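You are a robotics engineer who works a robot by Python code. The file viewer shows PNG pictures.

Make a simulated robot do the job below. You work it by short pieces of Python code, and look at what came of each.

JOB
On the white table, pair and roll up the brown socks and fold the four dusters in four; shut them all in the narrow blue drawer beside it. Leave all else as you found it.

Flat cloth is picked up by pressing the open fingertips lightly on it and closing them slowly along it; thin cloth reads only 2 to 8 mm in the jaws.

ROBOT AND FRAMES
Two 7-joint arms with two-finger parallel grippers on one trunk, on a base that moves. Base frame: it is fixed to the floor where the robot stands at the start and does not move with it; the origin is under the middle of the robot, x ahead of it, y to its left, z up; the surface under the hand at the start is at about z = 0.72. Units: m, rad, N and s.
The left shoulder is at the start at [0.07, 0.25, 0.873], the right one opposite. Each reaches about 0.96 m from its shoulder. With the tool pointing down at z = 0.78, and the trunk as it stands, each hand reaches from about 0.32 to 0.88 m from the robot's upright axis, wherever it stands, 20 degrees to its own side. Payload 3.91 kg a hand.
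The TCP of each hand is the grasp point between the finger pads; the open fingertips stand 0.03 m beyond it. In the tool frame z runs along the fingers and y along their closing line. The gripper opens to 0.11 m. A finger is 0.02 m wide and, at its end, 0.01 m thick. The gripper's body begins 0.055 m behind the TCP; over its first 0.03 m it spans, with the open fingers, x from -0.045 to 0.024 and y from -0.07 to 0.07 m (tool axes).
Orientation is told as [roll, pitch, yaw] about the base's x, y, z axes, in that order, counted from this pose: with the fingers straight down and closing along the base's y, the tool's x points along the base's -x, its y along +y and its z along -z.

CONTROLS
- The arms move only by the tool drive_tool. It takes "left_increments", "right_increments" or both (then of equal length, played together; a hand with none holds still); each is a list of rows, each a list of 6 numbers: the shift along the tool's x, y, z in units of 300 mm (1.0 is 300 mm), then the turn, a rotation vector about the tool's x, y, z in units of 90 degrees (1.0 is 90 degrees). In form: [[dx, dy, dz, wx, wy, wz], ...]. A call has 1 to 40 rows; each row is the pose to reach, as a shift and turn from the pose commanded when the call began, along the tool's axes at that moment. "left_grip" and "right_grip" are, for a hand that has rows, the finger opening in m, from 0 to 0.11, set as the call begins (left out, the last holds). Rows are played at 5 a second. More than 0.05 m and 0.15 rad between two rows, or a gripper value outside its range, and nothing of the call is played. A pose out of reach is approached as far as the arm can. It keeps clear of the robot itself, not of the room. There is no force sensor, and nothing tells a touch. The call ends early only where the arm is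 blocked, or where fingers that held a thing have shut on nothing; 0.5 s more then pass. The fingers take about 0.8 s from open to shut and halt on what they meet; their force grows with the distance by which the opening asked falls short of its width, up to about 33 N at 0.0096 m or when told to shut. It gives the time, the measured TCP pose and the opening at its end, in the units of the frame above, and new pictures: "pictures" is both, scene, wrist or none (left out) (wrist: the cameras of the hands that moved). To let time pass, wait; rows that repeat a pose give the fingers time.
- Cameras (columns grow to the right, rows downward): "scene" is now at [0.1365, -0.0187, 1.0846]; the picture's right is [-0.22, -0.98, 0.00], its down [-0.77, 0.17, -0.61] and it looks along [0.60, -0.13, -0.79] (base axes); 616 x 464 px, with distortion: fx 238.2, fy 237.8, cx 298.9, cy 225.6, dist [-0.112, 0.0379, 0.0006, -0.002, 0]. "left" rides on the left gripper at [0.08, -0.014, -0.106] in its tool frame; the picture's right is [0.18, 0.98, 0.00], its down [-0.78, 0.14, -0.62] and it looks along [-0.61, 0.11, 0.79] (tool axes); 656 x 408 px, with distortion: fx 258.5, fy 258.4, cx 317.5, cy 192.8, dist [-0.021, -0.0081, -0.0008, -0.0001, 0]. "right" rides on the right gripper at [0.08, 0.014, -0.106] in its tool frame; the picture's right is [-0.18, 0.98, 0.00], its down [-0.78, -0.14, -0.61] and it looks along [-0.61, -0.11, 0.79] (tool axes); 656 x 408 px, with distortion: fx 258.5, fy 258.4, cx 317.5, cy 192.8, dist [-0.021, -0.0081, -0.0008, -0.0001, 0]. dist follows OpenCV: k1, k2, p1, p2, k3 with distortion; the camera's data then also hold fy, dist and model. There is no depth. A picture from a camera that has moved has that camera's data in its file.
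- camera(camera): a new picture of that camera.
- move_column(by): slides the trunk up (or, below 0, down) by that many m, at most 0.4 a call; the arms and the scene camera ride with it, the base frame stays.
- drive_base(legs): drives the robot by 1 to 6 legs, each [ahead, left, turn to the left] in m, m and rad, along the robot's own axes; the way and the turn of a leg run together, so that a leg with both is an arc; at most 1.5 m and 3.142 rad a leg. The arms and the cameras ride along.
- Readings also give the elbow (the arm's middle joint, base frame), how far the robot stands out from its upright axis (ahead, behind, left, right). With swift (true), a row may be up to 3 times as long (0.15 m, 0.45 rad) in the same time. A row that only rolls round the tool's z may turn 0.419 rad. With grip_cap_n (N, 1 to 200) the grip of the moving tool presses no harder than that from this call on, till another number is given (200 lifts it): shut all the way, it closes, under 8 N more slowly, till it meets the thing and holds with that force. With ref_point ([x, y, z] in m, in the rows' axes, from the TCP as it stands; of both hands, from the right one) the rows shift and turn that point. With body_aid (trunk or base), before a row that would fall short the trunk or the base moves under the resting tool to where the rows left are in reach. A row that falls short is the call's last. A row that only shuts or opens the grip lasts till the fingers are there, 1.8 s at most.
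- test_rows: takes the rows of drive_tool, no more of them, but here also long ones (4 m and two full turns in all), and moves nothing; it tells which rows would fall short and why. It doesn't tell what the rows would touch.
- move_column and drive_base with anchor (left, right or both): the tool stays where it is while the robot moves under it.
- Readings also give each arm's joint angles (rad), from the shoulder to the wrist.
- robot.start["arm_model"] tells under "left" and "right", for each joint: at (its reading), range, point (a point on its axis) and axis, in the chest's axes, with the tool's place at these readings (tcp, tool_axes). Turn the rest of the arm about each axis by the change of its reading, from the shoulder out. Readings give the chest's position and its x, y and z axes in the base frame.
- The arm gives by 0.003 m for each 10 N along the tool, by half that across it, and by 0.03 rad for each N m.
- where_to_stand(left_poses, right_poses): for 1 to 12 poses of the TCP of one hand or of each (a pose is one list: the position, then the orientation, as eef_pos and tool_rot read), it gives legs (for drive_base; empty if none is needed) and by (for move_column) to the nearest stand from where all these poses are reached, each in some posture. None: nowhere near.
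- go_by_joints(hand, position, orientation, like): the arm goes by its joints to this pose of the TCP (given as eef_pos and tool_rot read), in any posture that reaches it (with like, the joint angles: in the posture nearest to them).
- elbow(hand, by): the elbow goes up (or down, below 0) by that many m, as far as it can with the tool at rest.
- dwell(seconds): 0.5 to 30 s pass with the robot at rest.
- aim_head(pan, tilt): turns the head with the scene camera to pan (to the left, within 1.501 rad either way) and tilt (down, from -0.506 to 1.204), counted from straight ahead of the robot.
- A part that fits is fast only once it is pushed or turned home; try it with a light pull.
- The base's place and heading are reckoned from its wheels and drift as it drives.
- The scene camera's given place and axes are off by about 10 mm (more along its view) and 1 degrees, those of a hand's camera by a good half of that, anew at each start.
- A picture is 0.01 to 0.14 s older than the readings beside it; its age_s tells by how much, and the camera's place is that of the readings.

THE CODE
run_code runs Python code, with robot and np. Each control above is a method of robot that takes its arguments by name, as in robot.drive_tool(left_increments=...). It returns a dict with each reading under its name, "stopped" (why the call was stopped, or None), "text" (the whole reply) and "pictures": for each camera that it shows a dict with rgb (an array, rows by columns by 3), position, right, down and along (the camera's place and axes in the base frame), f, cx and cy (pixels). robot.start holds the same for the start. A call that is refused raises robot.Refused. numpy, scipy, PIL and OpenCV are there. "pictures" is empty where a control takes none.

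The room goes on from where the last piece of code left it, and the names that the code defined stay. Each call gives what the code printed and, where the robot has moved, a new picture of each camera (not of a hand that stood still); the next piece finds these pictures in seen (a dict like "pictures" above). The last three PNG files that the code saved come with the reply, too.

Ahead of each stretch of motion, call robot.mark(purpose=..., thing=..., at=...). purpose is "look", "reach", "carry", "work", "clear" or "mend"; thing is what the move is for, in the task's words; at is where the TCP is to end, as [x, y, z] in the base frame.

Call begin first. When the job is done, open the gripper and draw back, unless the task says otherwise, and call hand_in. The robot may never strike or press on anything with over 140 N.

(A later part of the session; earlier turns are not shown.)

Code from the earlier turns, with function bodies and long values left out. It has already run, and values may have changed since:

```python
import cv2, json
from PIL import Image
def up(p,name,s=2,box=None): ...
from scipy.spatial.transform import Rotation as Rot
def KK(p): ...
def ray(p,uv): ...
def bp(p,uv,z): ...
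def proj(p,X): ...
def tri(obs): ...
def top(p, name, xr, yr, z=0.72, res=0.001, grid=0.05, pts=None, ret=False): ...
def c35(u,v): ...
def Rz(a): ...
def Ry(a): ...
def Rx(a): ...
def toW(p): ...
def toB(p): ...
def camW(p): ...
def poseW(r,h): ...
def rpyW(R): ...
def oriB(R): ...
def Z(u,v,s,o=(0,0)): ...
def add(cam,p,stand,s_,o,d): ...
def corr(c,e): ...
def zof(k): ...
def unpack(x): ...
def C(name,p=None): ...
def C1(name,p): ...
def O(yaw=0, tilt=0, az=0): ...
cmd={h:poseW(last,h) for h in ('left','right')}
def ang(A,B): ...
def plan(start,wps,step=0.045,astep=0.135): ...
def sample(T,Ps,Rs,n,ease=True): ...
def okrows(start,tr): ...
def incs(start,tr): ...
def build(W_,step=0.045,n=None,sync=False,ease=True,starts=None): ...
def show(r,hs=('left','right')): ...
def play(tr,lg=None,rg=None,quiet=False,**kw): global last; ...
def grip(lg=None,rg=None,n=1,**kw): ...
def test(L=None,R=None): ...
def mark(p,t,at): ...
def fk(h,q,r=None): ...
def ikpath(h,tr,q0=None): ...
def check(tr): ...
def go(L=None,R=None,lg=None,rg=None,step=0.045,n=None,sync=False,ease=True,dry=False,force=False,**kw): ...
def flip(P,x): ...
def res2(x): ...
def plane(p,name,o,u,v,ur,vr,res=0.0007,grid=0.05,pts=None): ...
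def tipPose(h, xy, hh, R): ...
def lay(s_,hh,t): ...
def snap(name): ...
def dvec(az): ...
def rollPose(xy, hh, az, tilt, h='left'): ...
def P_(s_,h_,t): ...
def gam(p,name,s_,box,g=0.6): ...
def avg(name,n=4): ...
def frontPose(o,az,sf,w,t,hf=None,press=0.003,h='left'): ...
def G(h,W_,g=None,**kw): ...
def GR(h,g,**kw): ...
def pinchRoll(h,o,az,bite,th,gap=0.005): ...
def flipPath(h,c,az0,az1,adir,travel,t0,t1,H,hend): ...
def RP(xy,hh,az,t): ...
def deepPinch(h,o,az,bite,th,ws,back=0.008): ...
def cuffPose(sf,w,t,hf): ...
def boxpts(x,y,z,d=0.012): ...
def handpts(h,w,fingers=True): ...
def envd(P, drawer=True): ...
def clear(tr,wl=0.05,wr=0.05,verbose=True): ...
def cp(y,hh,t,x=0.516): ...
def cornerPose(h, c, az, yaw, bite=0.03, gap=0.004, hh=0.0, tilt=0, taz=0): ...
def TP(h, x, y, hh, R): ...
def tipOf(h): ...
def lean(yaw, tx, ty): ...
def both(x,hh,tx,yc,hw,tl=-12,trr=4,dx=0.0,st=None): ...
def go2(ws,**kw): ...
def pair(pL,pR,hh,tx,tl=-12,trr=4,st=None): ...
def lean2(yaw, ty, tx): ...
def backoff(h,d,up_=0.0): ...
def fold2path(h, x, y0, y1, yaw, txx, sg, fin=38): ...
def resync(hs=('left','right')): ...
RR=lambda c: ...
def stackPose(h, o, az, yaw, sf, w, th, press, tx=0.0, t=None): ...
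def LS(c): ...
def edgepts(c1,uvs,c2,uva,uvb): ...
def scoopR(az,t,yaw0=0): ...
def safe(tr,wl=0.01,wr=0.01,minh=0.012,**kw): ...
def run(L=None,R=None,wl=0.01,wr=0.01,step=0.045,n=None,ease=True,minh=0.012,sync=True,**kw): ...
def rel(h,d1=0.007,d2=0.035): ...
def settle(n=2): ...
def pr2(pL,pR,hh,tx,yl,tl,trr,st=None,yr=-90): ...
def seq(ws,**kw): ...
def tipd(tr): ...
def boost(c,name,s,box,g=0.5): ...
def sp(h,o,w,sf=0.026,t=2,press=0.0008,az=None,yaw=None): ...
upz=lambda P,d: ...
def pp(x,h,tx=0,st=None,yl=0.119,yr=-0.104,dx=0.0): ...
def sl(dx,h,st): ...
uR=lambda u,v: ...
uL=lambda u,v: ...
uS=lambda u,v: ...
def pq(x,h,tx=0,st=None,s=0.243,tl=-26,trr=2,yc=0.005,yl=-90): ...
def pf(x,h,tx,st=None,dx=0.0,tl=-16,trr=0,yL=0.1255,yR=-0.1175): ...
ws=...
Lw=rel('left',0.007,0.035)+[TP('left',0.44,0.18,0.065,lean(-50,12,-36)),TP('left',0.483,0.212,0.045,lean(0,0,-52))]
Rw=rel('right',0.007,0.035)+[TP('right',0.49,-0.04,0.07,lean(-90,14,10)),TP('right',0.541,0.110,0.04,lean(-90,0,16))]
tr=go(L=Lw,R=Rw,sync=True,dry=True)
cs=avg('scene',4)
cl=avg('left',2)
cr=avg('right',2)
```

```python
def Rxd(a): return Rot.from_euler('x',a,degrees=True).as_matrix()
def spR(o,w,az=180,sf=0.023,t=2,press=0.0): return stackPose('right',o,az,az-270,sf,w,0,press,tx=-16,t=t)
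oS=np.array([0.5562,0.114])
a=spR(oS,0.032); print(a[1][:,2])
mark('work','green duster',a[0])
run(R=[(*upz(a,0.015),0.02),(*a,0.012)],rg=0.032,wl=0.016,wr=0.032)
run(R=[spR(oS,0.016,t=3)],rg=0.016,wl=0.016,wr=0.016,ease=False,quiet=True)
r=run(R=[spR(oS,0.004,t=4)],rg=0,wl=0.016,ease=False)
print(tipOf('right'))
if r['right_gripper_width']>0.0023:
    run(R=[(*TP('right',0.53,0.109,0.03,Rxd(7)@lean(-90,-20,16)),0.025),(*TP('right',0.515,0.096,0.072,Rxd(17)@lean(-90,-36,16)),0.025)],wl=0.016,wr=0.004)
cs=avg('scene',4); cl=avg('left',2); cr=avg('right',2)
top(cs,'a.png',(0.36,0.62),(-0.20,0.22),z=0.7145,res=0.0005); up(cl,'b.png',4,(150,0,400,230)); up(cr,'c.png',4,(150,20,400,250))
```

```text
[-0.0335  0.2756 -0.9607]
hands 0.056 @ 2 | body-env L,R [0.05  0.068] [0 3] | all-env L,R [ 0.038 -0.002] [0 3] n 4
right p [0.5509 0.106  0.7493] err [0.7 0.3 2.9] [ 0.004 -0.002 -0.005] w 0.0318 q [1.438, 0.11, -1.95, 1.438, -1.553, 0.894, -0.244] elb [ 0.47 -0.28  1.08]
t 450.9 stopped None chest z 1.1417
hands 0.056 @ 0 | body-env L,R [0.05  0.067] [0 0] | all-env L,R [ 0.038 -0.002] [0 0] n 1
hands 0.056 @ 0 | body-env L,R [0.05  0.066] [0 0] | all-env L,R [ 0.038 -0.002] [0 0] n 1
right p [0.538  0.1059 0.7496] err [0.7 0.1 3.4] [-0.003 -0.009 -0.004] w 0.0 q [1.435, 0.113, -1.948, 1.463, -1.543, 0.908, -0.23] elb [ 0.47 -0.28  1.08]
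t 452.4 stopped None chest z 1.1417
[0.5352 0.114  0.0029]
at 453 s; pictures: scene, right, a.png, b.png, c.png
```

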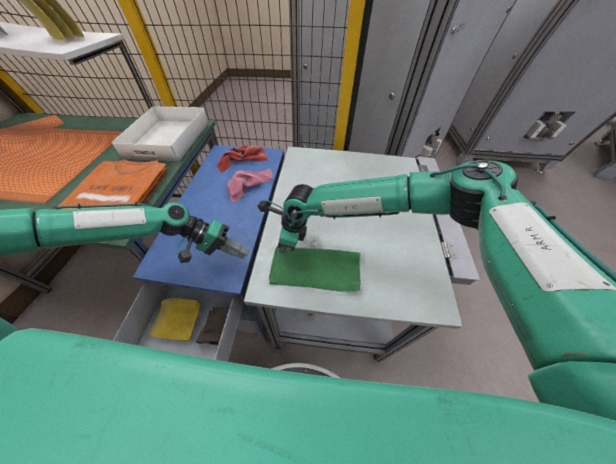

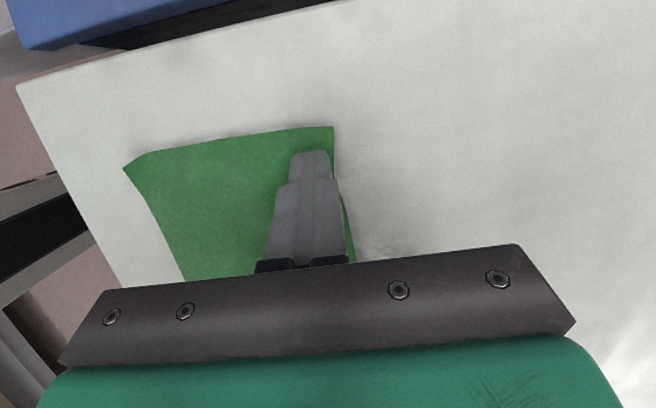

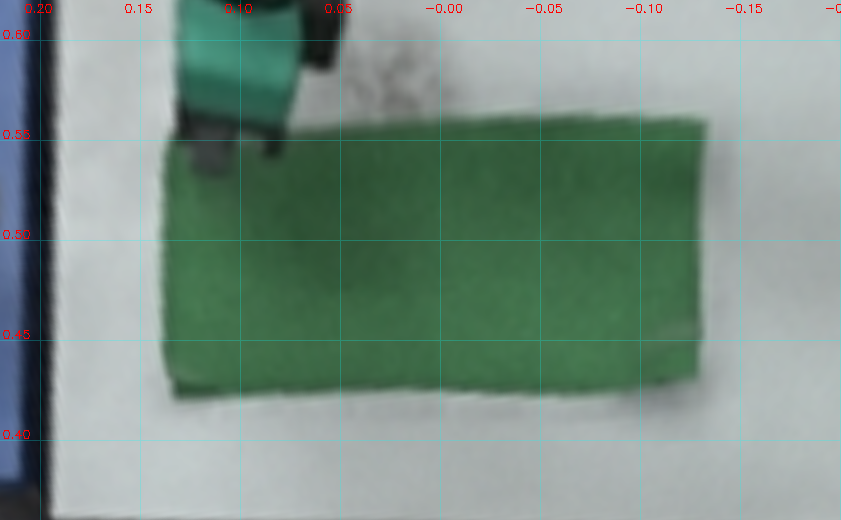

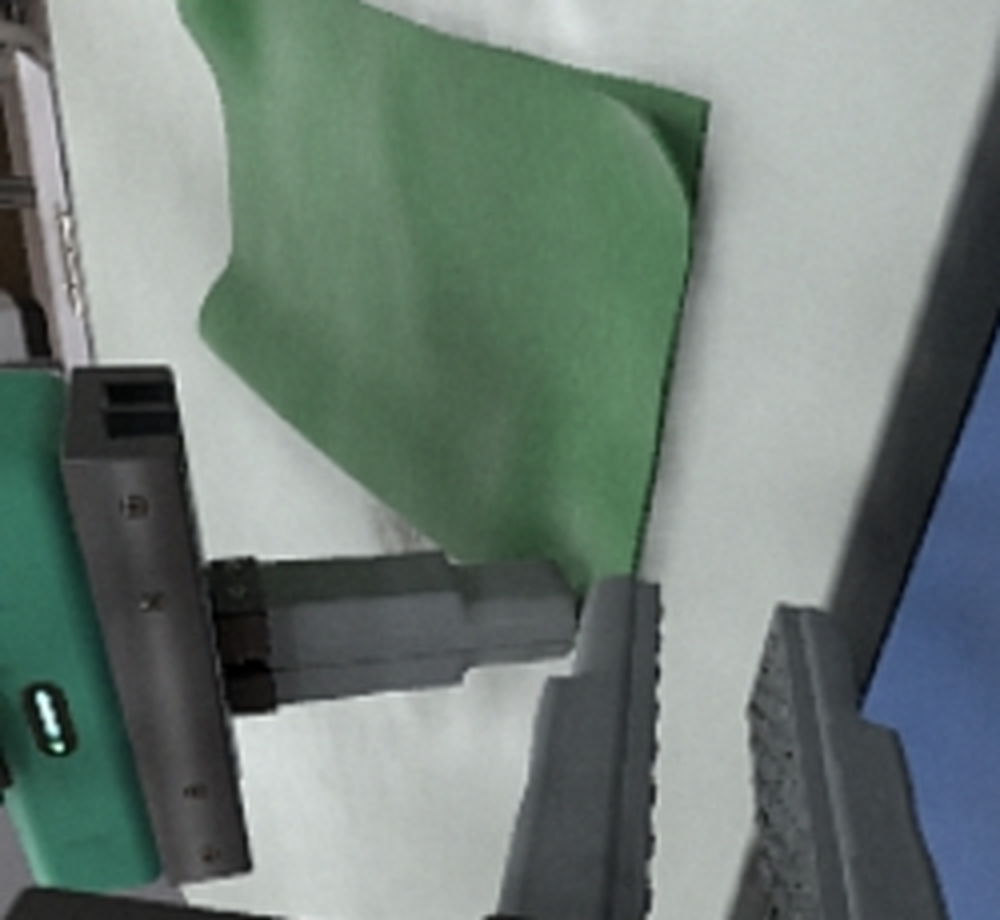

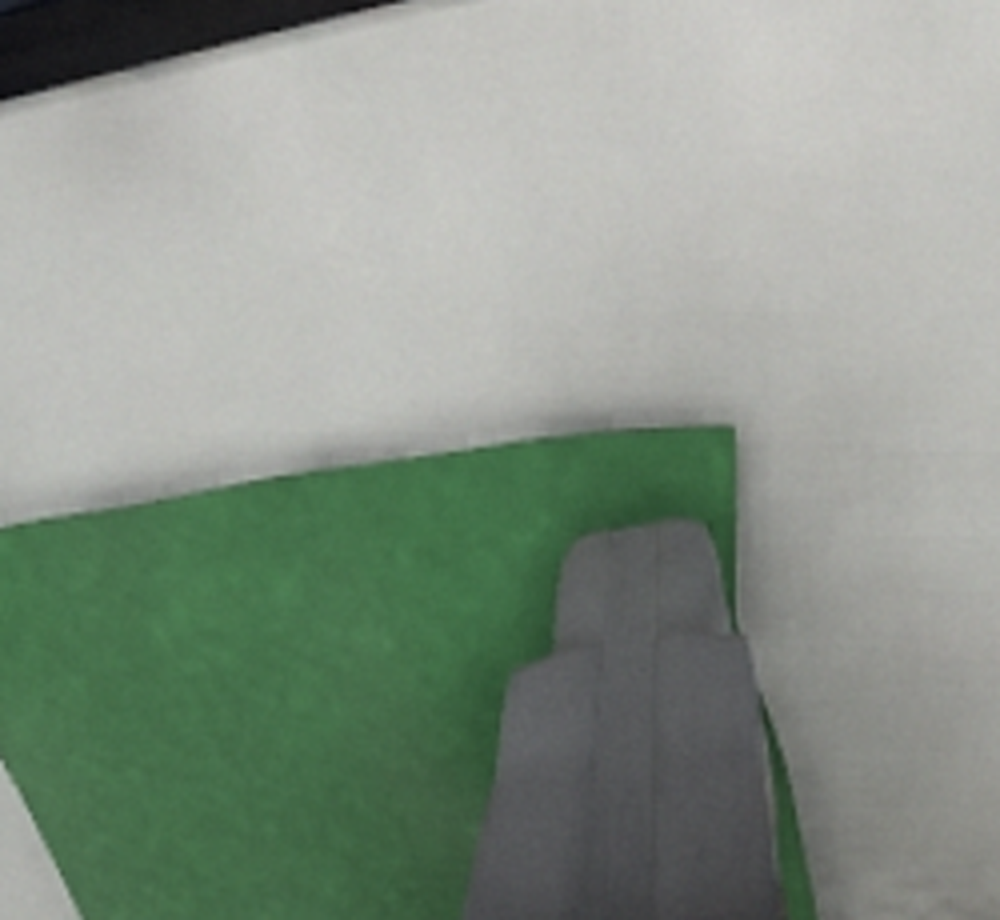

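```python
for uv in [(735,427),(738,600),(765,700),(815,915)]: print(np.round(bp(cr,Z(*uv,4,(150,20)),0.7185),4))
oS=np.array([0.550,0.113])
def spR(o,w,az=177,sf=0.026,t=2,press=0.0008): return stackPose('right',o,az,az-270,sf,w,0,press,tx=0,t=t)
a=spR(oS,0.034)
Rw=[(*upz(cmd['right'],0.012),0.012),(*upz(a,0.016),0.02),(*a,0.012)]
tr=go(R=Rw,dry=True); clear(tr,0.016,0.034)
```

```text
[0.5523 0.1338 0.7185]
[0.549  0.1098 0.7185]
[0.5506 0.094  0.7185]
[0.5532 0.0556 0.7185]
6 every row is in reach
hands 0.02 @ 3 | body-env L,R [0.05 0.07] [0 0] | all-env L,R [ 0.038 -0.002] [0 5] n 6
at 453 s; pictures: scene
```

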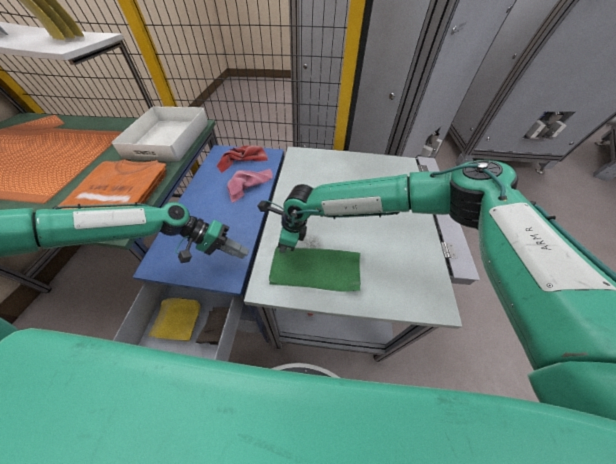

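```python
oS=np.array([0.5515,0.113]); a=spR(oS,0.034,az=180)
mark('mend','green duster',a[0])
run(R=[(*upz(cmd['right'],0.012),0.02)],wl=0.016,wr=0.004,ease=False,quiet=True)
run(R=[(*upz(a,0.014),0.02),(*a,0.012)],rg=0.034,wl=0.016,wr=0.034)
run(R=[spR(oS,0.017,180,t=3)],rg=0.017,wl=0.016,wr=0.016,ease=False,quiet=True)
r=run(R=[spR(oS,0.004,180,t=4,press=0.0003)],rg=0,wl=0.016,ease=False)
print(tipOf('right'))
if r['right_gripper_width']>0.0023:
    e=TP('right',0.509,0.095,0.072,Rxd(24)@lean(-90,-36,0)); mark('work','green duster',e[0])
    run(R=[(*TP('right',0.523,0.108,0.03,Rxd(10)@lean(-90,-20,0)),0.025),(*e,0.025)],wl=0.016,wr=0.004)
cs=avg('scene',4); cl=avg('left',2); cr=avg('right',2)
top(cs,'a.png',(0.36,0.62),(-0.20,0.22),z=0.7145,res=0.0005); up(cl,'b.png',4,(150,0,400,230)); up(cr,'c.png',4,(150,20,400,250))
```

```text
hands 0.055 @ 0 | body-env L,R [0.05  0.078] [0 0] | all-env L,R [0.038 0.01 ] [0 0] n 1
hands 0.019 @ 2 | body-env L,R [0.05 0.08] [0 0] | all-env L,R [ 0.038 -0.002] [0 4] n 5
right p [0.5441 0.1134 0.7481] err [0.6 0.4 3.5] [-0.    -0.005 -0.002] w 0.034 q [1.485, -0.051, -2.014, 1.328, -1.52, 1.127, -0.187] elb [ 0.47 -0.21  1.1 ]
t 454.5 stopped None chest z 1.1417
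hands 0.018 @ 0 | body-env L,R [0.05 0.08] [0 0] | all-env L,R [ 0.038 -0.002] [0 0] n 1
hands 0.017 @ 0 | body-env L,R [0.05  0.079] [0 0] | all-env L,R [ 0.038 -0.002] [0 0] n 1
right p [0.5303 0.1137 0.7485] err [0.7 0.7 3.7] [-0.    -0.007 -0.003] w 0.0 q [1.482, -0.045, -2.007, 1.354, -1.503, 1.138, -0.178] elb [ 0.47 -0.22  1.1 ]
t 456.1 stopped None chest z 1.1417
[0.5275 0.113  0.0004]
at 456 s; pictures: scene, right, a.png, b.png, c.png
```

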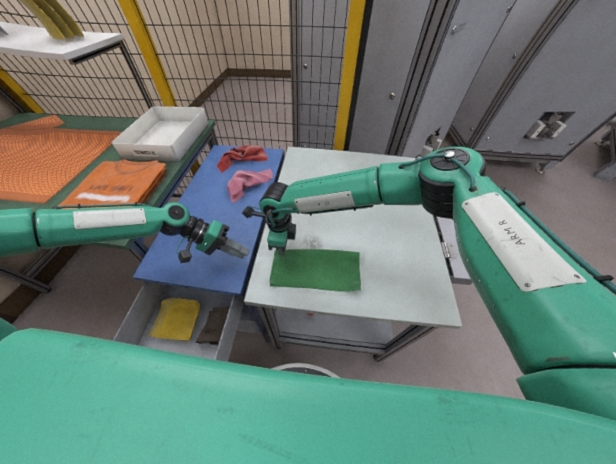

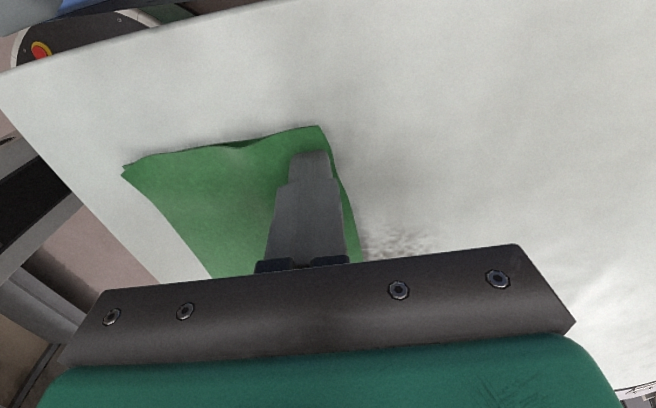

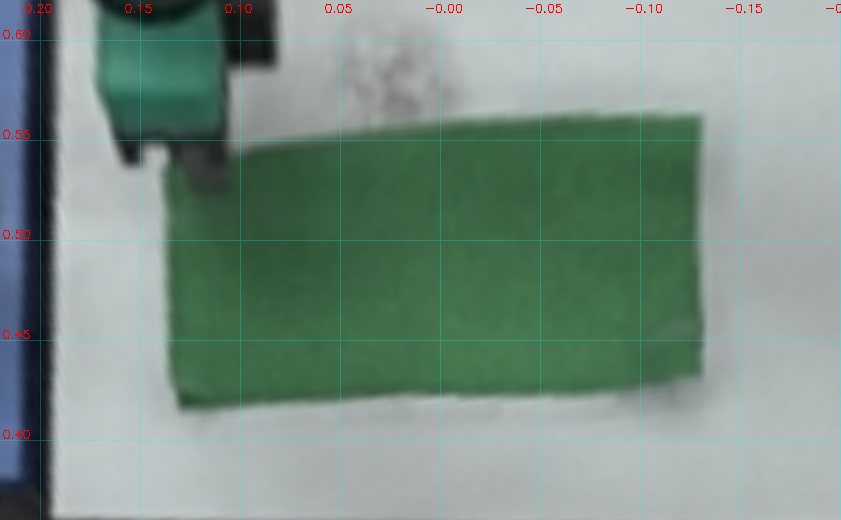

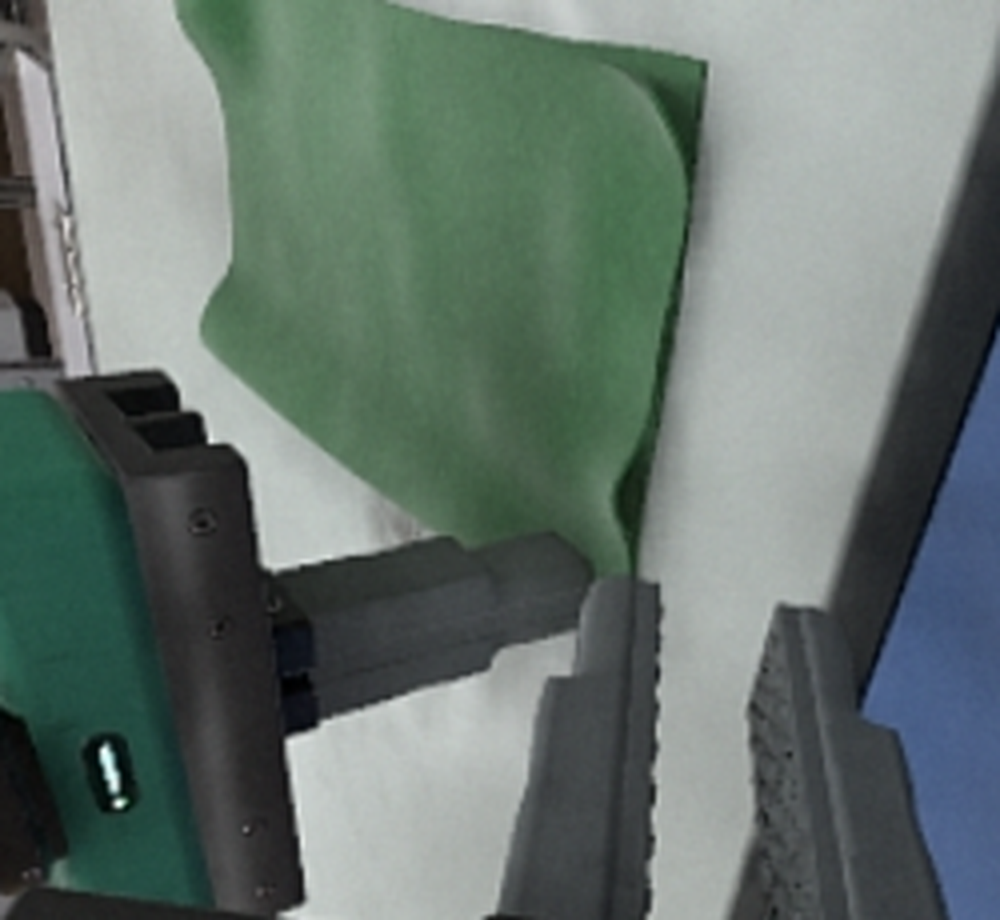

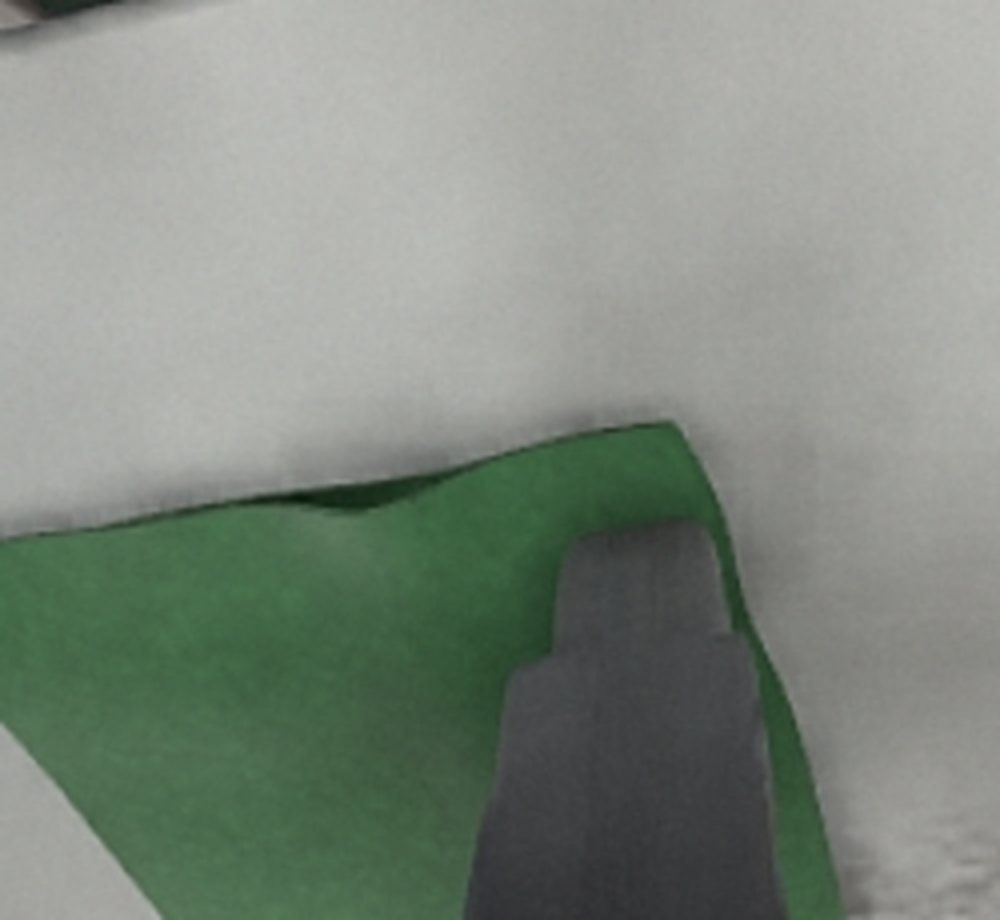

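```python
for uv in [(672,422),(745,600),(790,700),(818,800),(840,910)]: print(np.round(bp(cr,Z(*uv,4,(150,20)),0.7185),4))
L_=LS(cl)
# height of the fold: intersect left-camera rays with the vertical plane through the fold line seen from the scene camera
e=edgepts if 'edgepts' in globals() else None
for uv in [(205,335),(300,425),(380,485),(455,540)]:
    print([np.round(bp(L_,Z(*uv,4,(150,0)),0.7145+h),3)[:2] for h in (0.002,0.005,0.008)])
gam(cs,'a.png',12,(268,235,365,295),0.8)
```

```text
[0.5368 0.1368 0.7185]
[0.5422 0.109  0.7185]
[0.5464 0.0901 0.7185]
[0.5485 0.0686 0.7185]
[0.5498 0.0405 0.7185]
[array([ 0.558, -0.165]), array([ 0.554, -0.155]), array([ 0.551, -0.145])]
[array([ 0.557, -0.062]), array([ 0.554, -0.054]), array([ 0.55 , -0.046])]
[array([0.551, 0.006]), array([0.548, 0.012]), array([0.545, 0.018])]
[array([0.546, 0.056]), array([0.543, 0.062]), array([0.54 , 0.067])]
at 456 s; pictures: a.png
```

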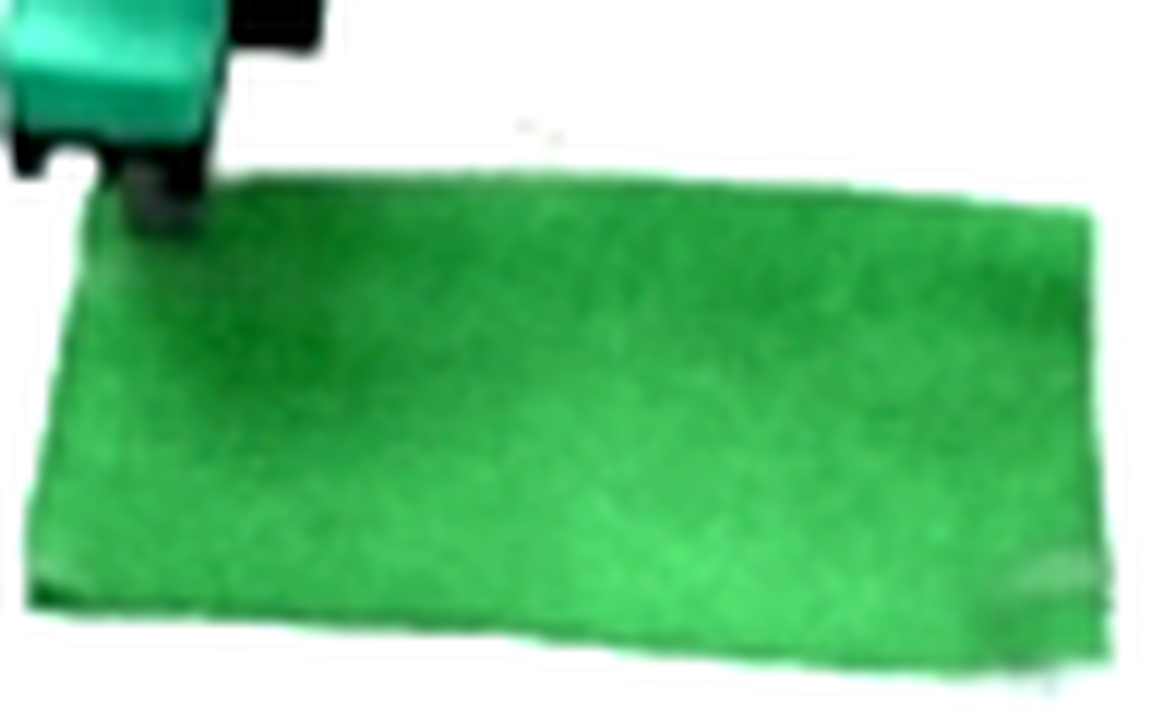

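```python
oS=np.array([0.5478,0.078]); azS=184
def spR(w,t,press=0.0008,sf=0.033): return stackPose('right',oS,azS,azS-270,sf,w,0,press,tx=0,t=t)
a=spR(0.040,3.6)
mark('mend','green duster',a[0])
run(R=[(*upz(cmd['right'],0.014),0.02)],wl=0.016,wr=0.004,ease=False,quiet=True)
run(R=[(*upz(a,0.016),0.025),(*a,0.012)],rg=0.040,wl=0.016,wr=0.04)
cr=avg('right',2); up(cr,'a.png',4,(200,60,420,250))
run(R=[spR(0.023,5.8)],rg=0.023,wl=0.016,wr=0.023,ease=False)
cl=avg('left',2); cr=avg('right',2)
up(cl,'b.png',4,(150,0,400,230)); up(cr,'c.png',4,(200,60,420,250))
```

```text
hands 0.017 @ 0 | body-env L,R [0.05  0.093] [0 0] | all-env L,R [0.038 0.012] [0 0] n 1
hands 0.038 @ 0 | body-env L,R [0.05 0.08] [0 3] | all-env L,R [ 0.038 -0.002] [0 3] n 4
right p [0.537  0.0778 0.7477] err [0.3 0.6 2.3] [-0.002 -0.004 -0.003] w 0.04 q [1.492, 0.033, -2.016, 1.417, -1.524, 1.129, -0.258] elb [ 0.47 -0.25  1.1 ]
t 458.1 stopped None chest z 1.1417
hands 0.053 @ 0 | body-env L,R [0.05  0.077] [0 0] | all-env L,R [ 0.038 -0.003] [0 0] n 1
right p [0.5299 0.0773 0.7483] err [0.5 0.6 2.8] [ 0.    -0.004 -0.005] w 0.0229 q [1.485, 0.038, -2.005, 1.419, -1.492, 1.147, -0.274] elb [ 0.47 -0.25  1.1 ]
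t 459.0 stopped None chest z 1.1416
at 459 s; pictures: scene, right, a.png, b.png, c.png
```

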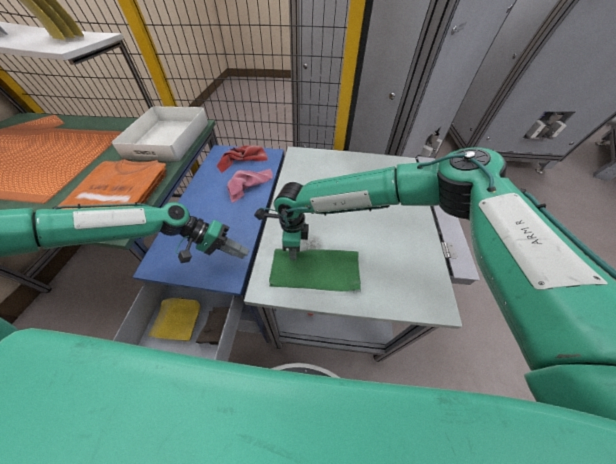

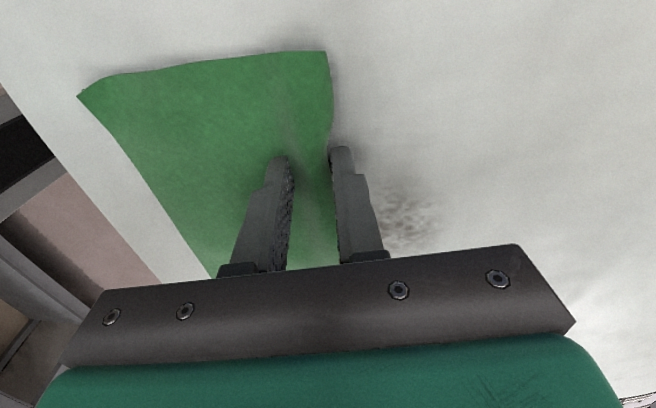

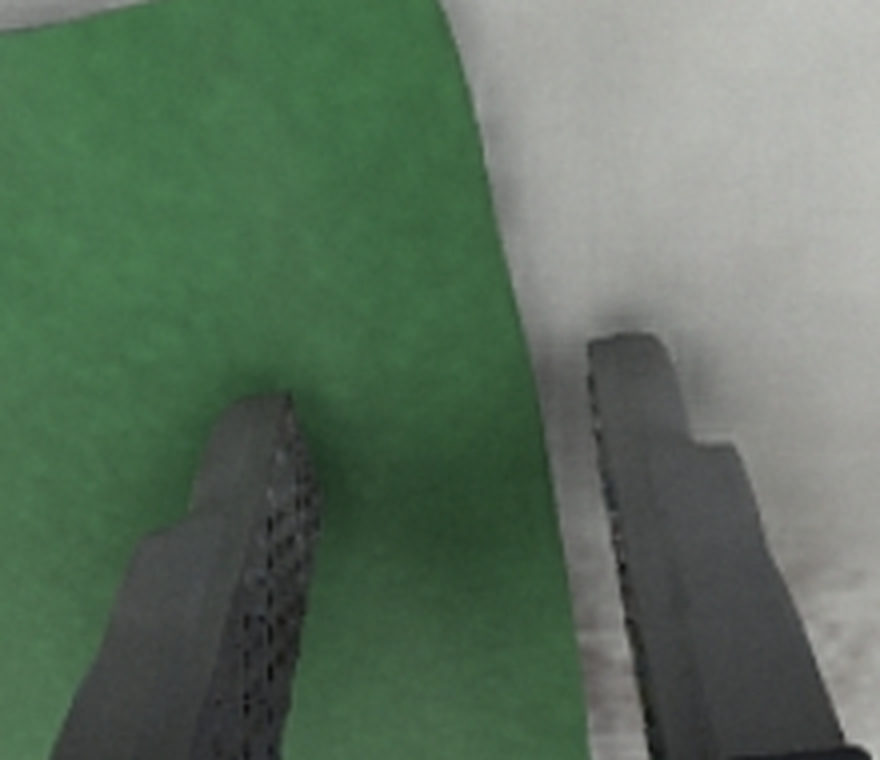

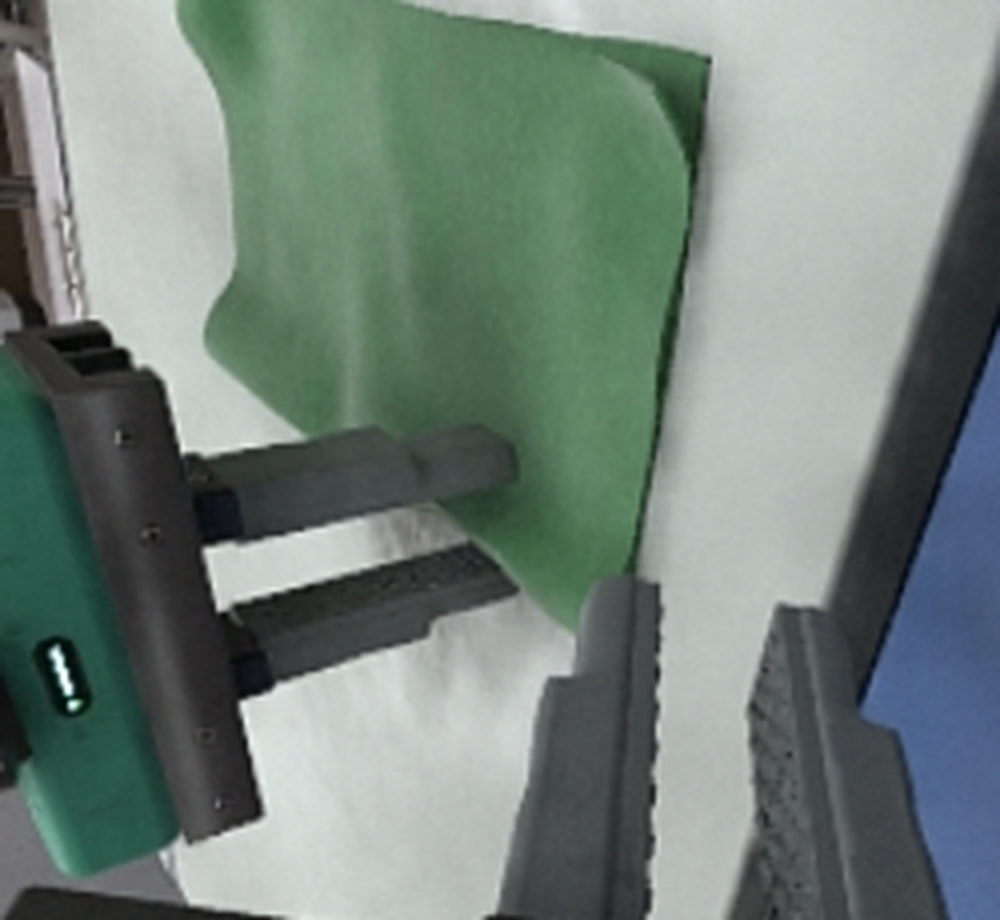

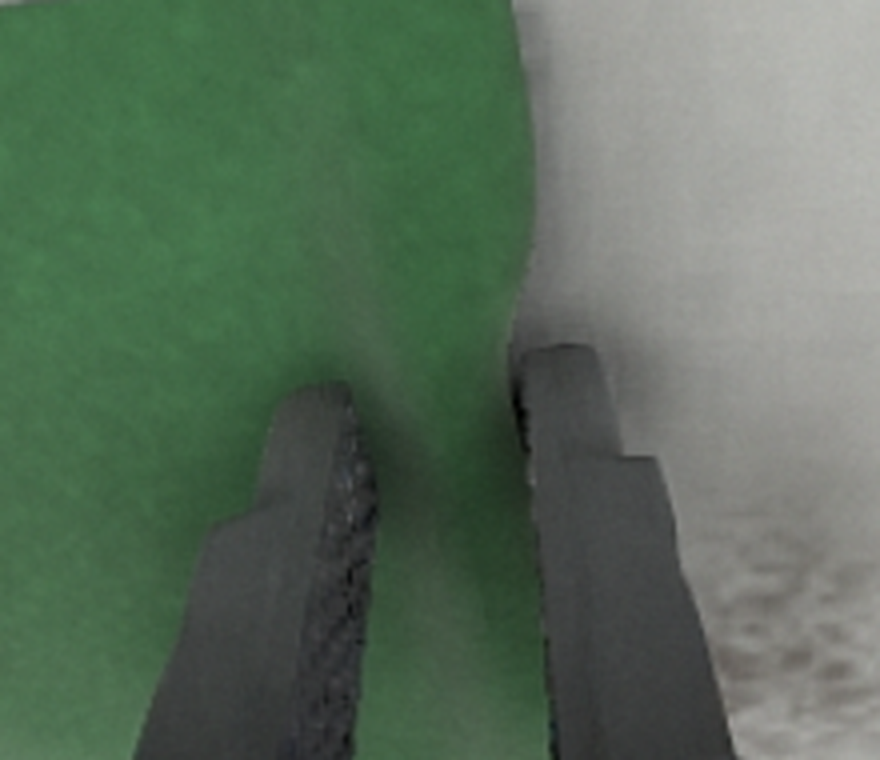

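```python
r=run(R=[spR(0.008,9,press=0.0012)],rg=0,wl=0.016,ease=False)
print(tipOf('right'))
cr=avg('right',2); up(cr,'a.png',4,(200,30,420,220))
if r['right_gripper_width']>0.0018:
    e=TP('right',0.502,0.066,0.06,Rxd(16)@lean(-86,-36,0)); mark('work','green duster',e[0])
    run(R=[(*TP('right',0.514,0.075,0.028,Rxd(7)@lean(-86,-22,0)),0.025),(*e,0.025)],wl=0.016,wr=0.004)
    cs=avg('scene',4); cl=avg('left',2); cr=avg('right',2)
    up(cl,'b.png',4,(150,0,400,230)); up(cr,'c.png',4,(150,0,400,230))
```

```text
hands 0.053 @ 0 | body-env L,R [0.05  0.072] [0 0] | all-env L,R [ 0.038 -0.003] [0 0] n 1
right p [0.5236 0.0766 0.7478] err [0.1 0.3 3. ] [ 0.002 -0.005 -0.005] w 0.0041 q [1.482, 0.037, -2.005, 1.403, -1.433, 1.162, -0.309] elb [ 0.47 -0.25  1.1 ]
t 460.0 stopped None chest z 1.142
[0.5188 0.076  0.0007]
hands 0.056 @ 0 | body-env L,R [0.05  0.072] [0 5] | all-env L,R [0.038 0.001] [0 0] n 6
right p [0.5193 0.0594 0.8002] err [-0.3  0.1  2.4] [-0.003 -0.005 -0.005] w 0.0041 q [1.358, 0.168, -1.761, 1.265, -1.026, 1.395, -0.749] elb [ 0.46 -0.3   1.06]
t 461.7 stopped None chest z 1.142
at 462 s; pictures: scene, right, a.png, b.png, c.png
```

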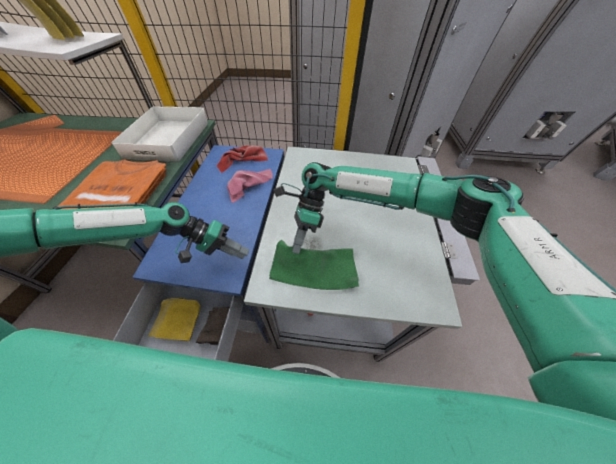

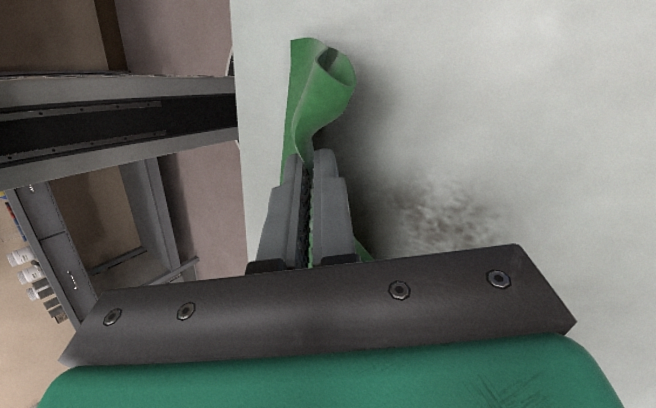

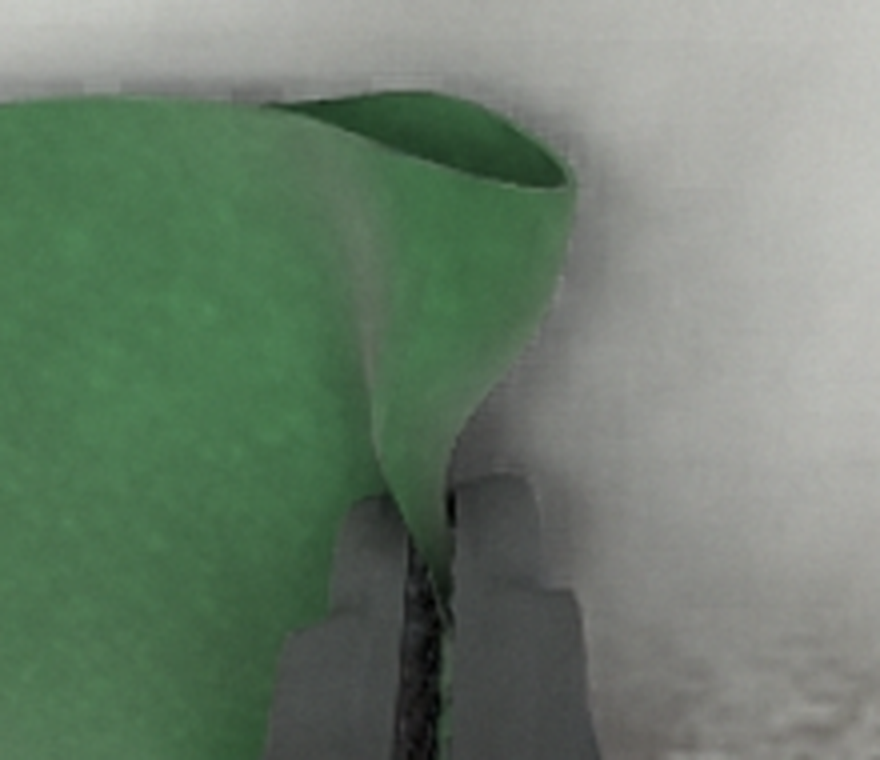

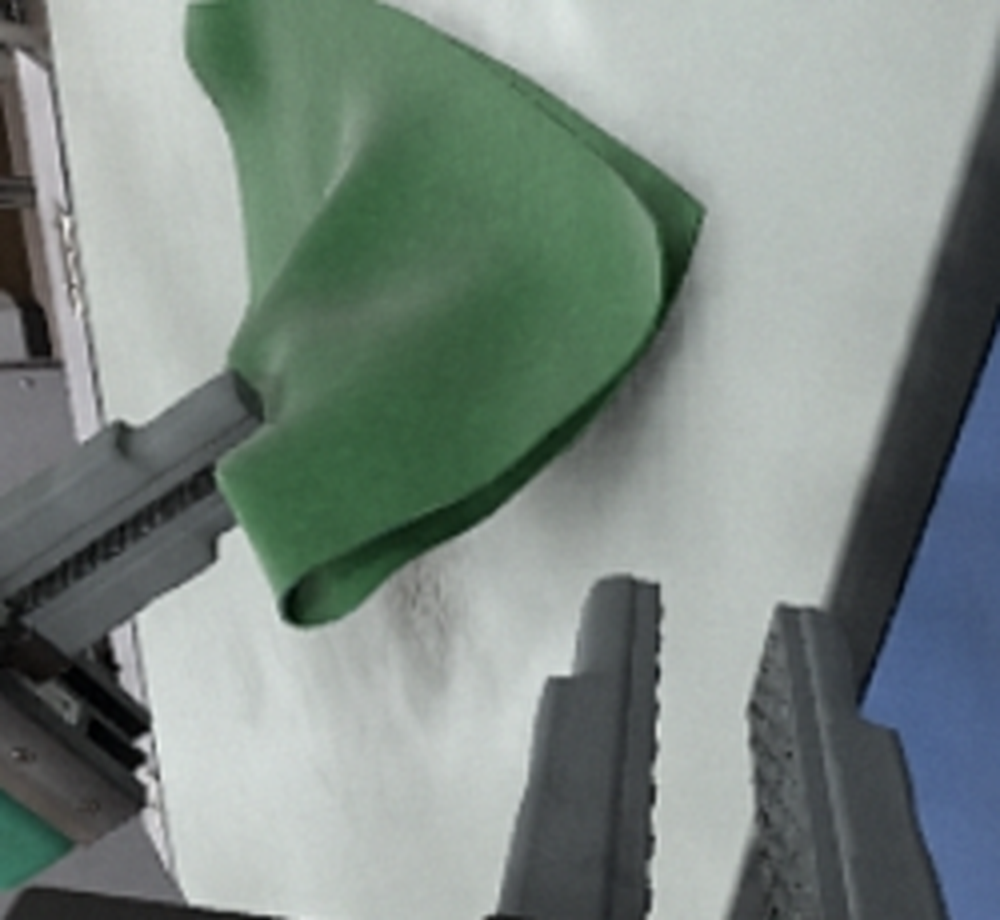

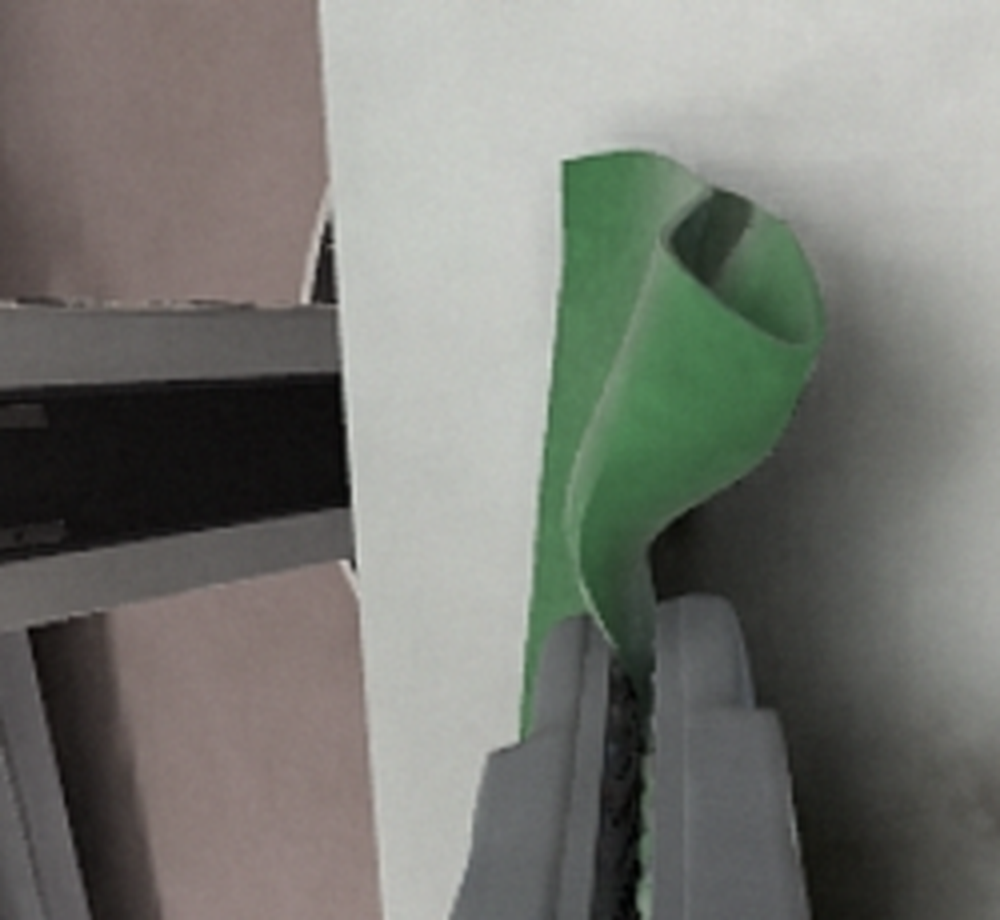

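```python
cs=avg('scene',8); L_=LS(cl)
def greenmask(c): 
    im=c['rgb'].astype(float); return im[...,1]-0.5*(im[...,0]+im[...,2])
def silh(c1,uvs,c2,score,thr,t0=0.1,t1=0.32):
    # walk along each ray of c1 till its picture in c2 enters the cloth
    out=[]
    for uv in uvs:
        d=ray(c1,uv)[0]; ts=np.arange(t0,t1,0.0003); P=np.array(c1['position'])+ts[:,None]*d; q=proj(c2,P).astype(np.float32)
        s=cv2.remap(score.astype(np.float32),q[:,:1],q[:,1:],cv2.INTER_LINEAR)[:,0]; i=np.argmax(s>thr); out.append(P[i])
    return np.array(out)
g=greenmask(cs); print(g[260,300],g[260,262])
topE=silh(L_,[Z(*p,4,(150,0)) for p in [(285,610),(330,565),(420,520),(500,475),(570,420),(630,365),(660,310)]],cs,g,22,t0=0.17)
lowE=silh(L_,[Z(*p,4,(150,0)) for p in [(310,627),(350,610),(420,555),(490,515),(560,455),(620,380),(680,280),(704,212)]],cs,g,22,t0=0.17)
print(np.round(topE-[0,0,0.7145],4)); print(np.round(lowE-[0,0,0.7145],4))
im=np.array(Image.fromarray(cr['rgb']).crop((250,10,400,160)).resize((900,900),Image.LANCZOS))
for P,col in ((topE,(255,0,0)),(lowE,(0,0,255))):
    for u,v in proj(cr,P): cv2.circle(im,(int((u-250+.5)*6),int((v-10+.5)*6)),5,col,2)
Image.fromarray(im).save('a.png'); gam(cs,'b.png',10,(262,230,365,298),0.8)
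```

```text
31.0 3.5
[[0.5209 0.1175 0.0755]
 [0.5099 0.1214 0.0672]
 [0.5009 0.1245 0.049 ]
 [0.491  0.1287 0.0334]
 [0.479  0.1321 0.0199]
 [0.4669 0.1357 0.0094]
 [0.4557 0.1375 0.0054]]
[[0.5259 0.1178 0.0705]
 [0.5206 0.1225 0.0635]
 [0.5088 0.1249 0.0489]
 [0.5003 0.1276 0.0343]
 [0.4866 0.1316 0.021 ]
 [0.4701 0.1351 0.0109]
 [0.45   0.1374 0.0016]
 [0.4293 0.1781 0.0335]]
at 462 s; pictures: a.png, b.png
```

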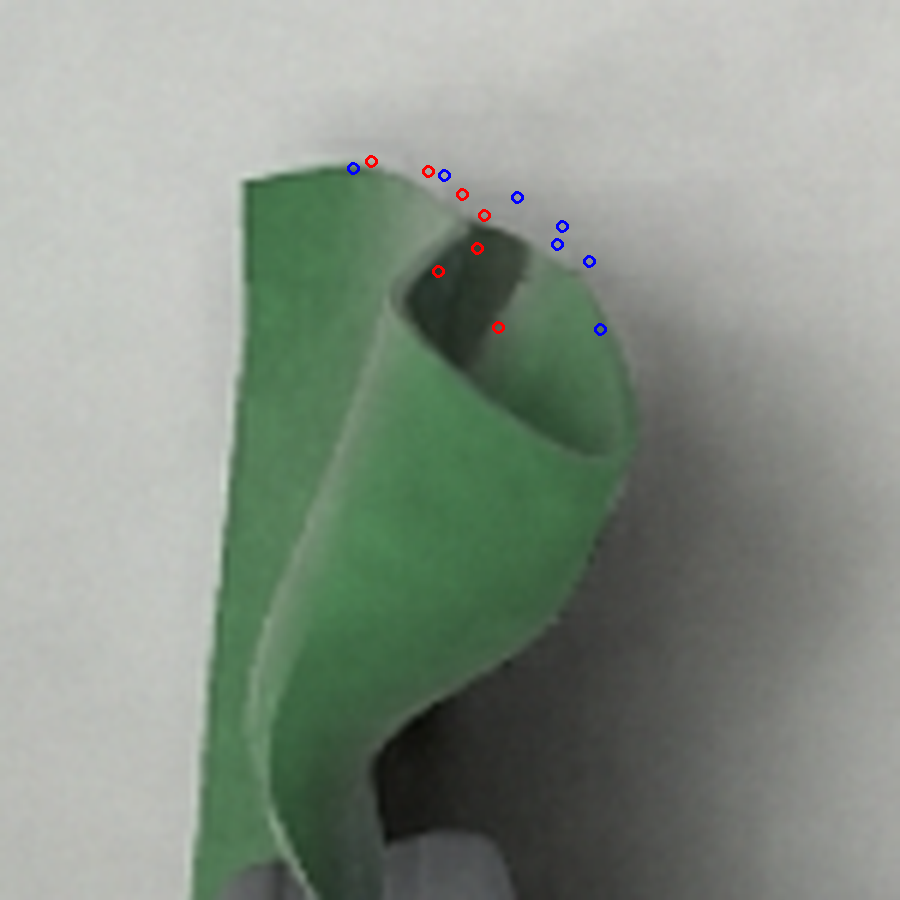

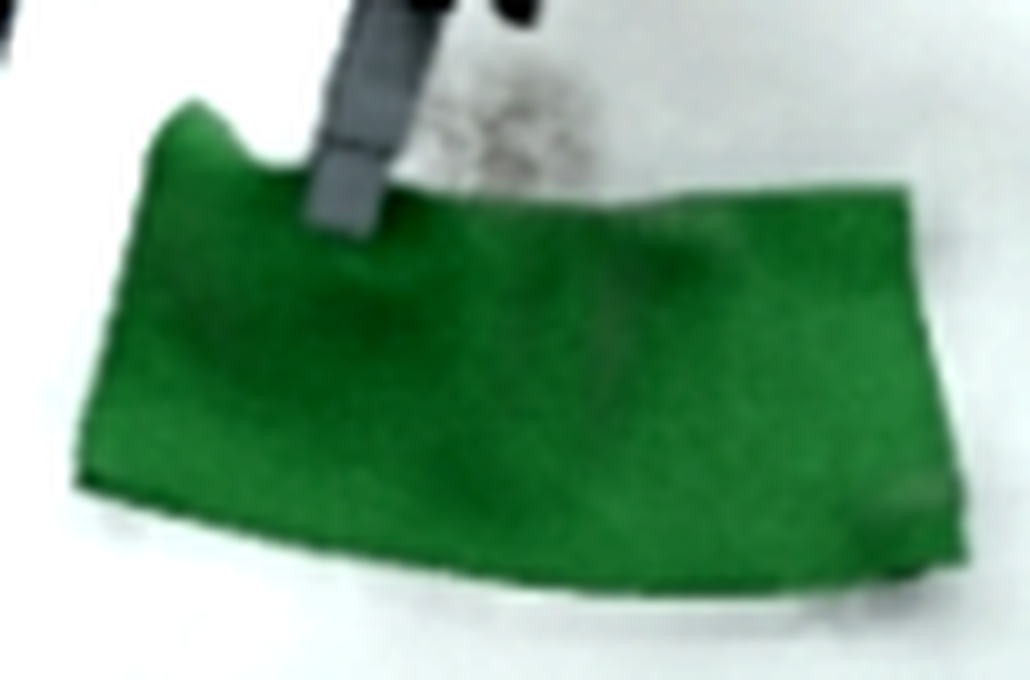

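```python
Rs=scoopR(262,56,-35); print(np.round(Rs,2))
n_=np.array([0.71,-0.07,-0.70]); print(n_@Rs)
Lw=[(*TP('left',0.499,0.165,0.032,Rs),0.03),(*TP('left',0.4925,0.111,0.029,Rs),0.015)]
tr=go(L=Lw,dry=True); res=clear(tr,0.036,0.004); print(np.round(res[:,[0,1,3]].T,3))
q=np.degrees([a[0] for a in ikpath('left',tr['left'])]); print(np.round(q.min(0)),np.round(q.max(0)),np.round(q[-1]))
```

```text
[[-0.77  0.63 -0.12]
 [ 0.43  0.37 -0.82]
 [-0.48 -0.68 -0.56]]
[-0.2416  0.8977  0.367 ]
10 every row is in reach
hands 0.02 @ 9 | body-env L,R [0.025 0.072] [9 0] | all-env L,R [0.012 0.048] [9 0] n 10
[[0.106 0.099 0.093 0.084 0.076 0.066 0.053 0.038 0.025 0.02 ]
 [0.047 0.041 0.036 0.031 0.029 0.028 0.027 0.026 0.025 0.025]
 [0.028 0.025 0.022 0.019 0.016 0.015 0.014 0.013 0.012 0.012]]
[  66.   51. -108.   99.  134.  -44.  -37.] [ 74.  64. -99. 106. 138. -37.  -1.] [  67.   51. -101.  101.  134.  -38.  -32.]
at 462 s; pictures: scene
```

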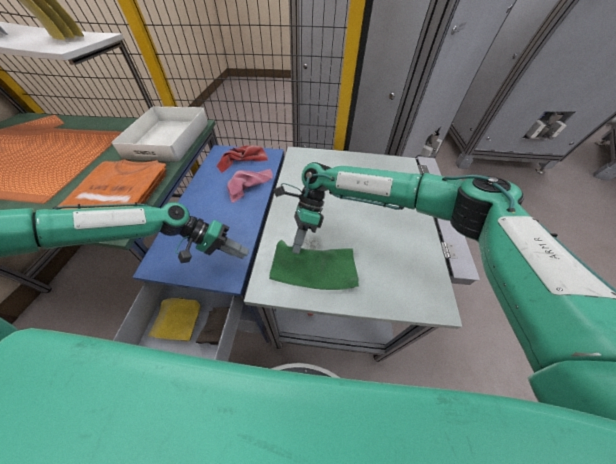

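```python
mark('reach','green duster',Lw[-1][0])
safe(tr,0.036,0.004,lg=0.036)
cl=avg('left',2); cr=avg('right',2)
up(cl,'b.png',4,(200,30,450,260)); up(cr,'c.png',4,(200,0,450,200))
```

```text
hands 0.02 @ 9 | body-env L,R [0.025 0.072] [9 0] | all-env L,R [0.012 0.048] [9 0] n 10
left p [0.4959 0.1287 0.7703] err [-1.7 -1.   1. ] [ 0.001 -0.001  0.001] w 0.0359 q [1.197, 0.904, -1.785, 1.784, 2.351, -0.644, -0.557] elb [0.31 0.55 1.04]
t 464.2 stopped None chest z 1.1414
at 464 s; pictures: scene, left, b.png, c.png
```

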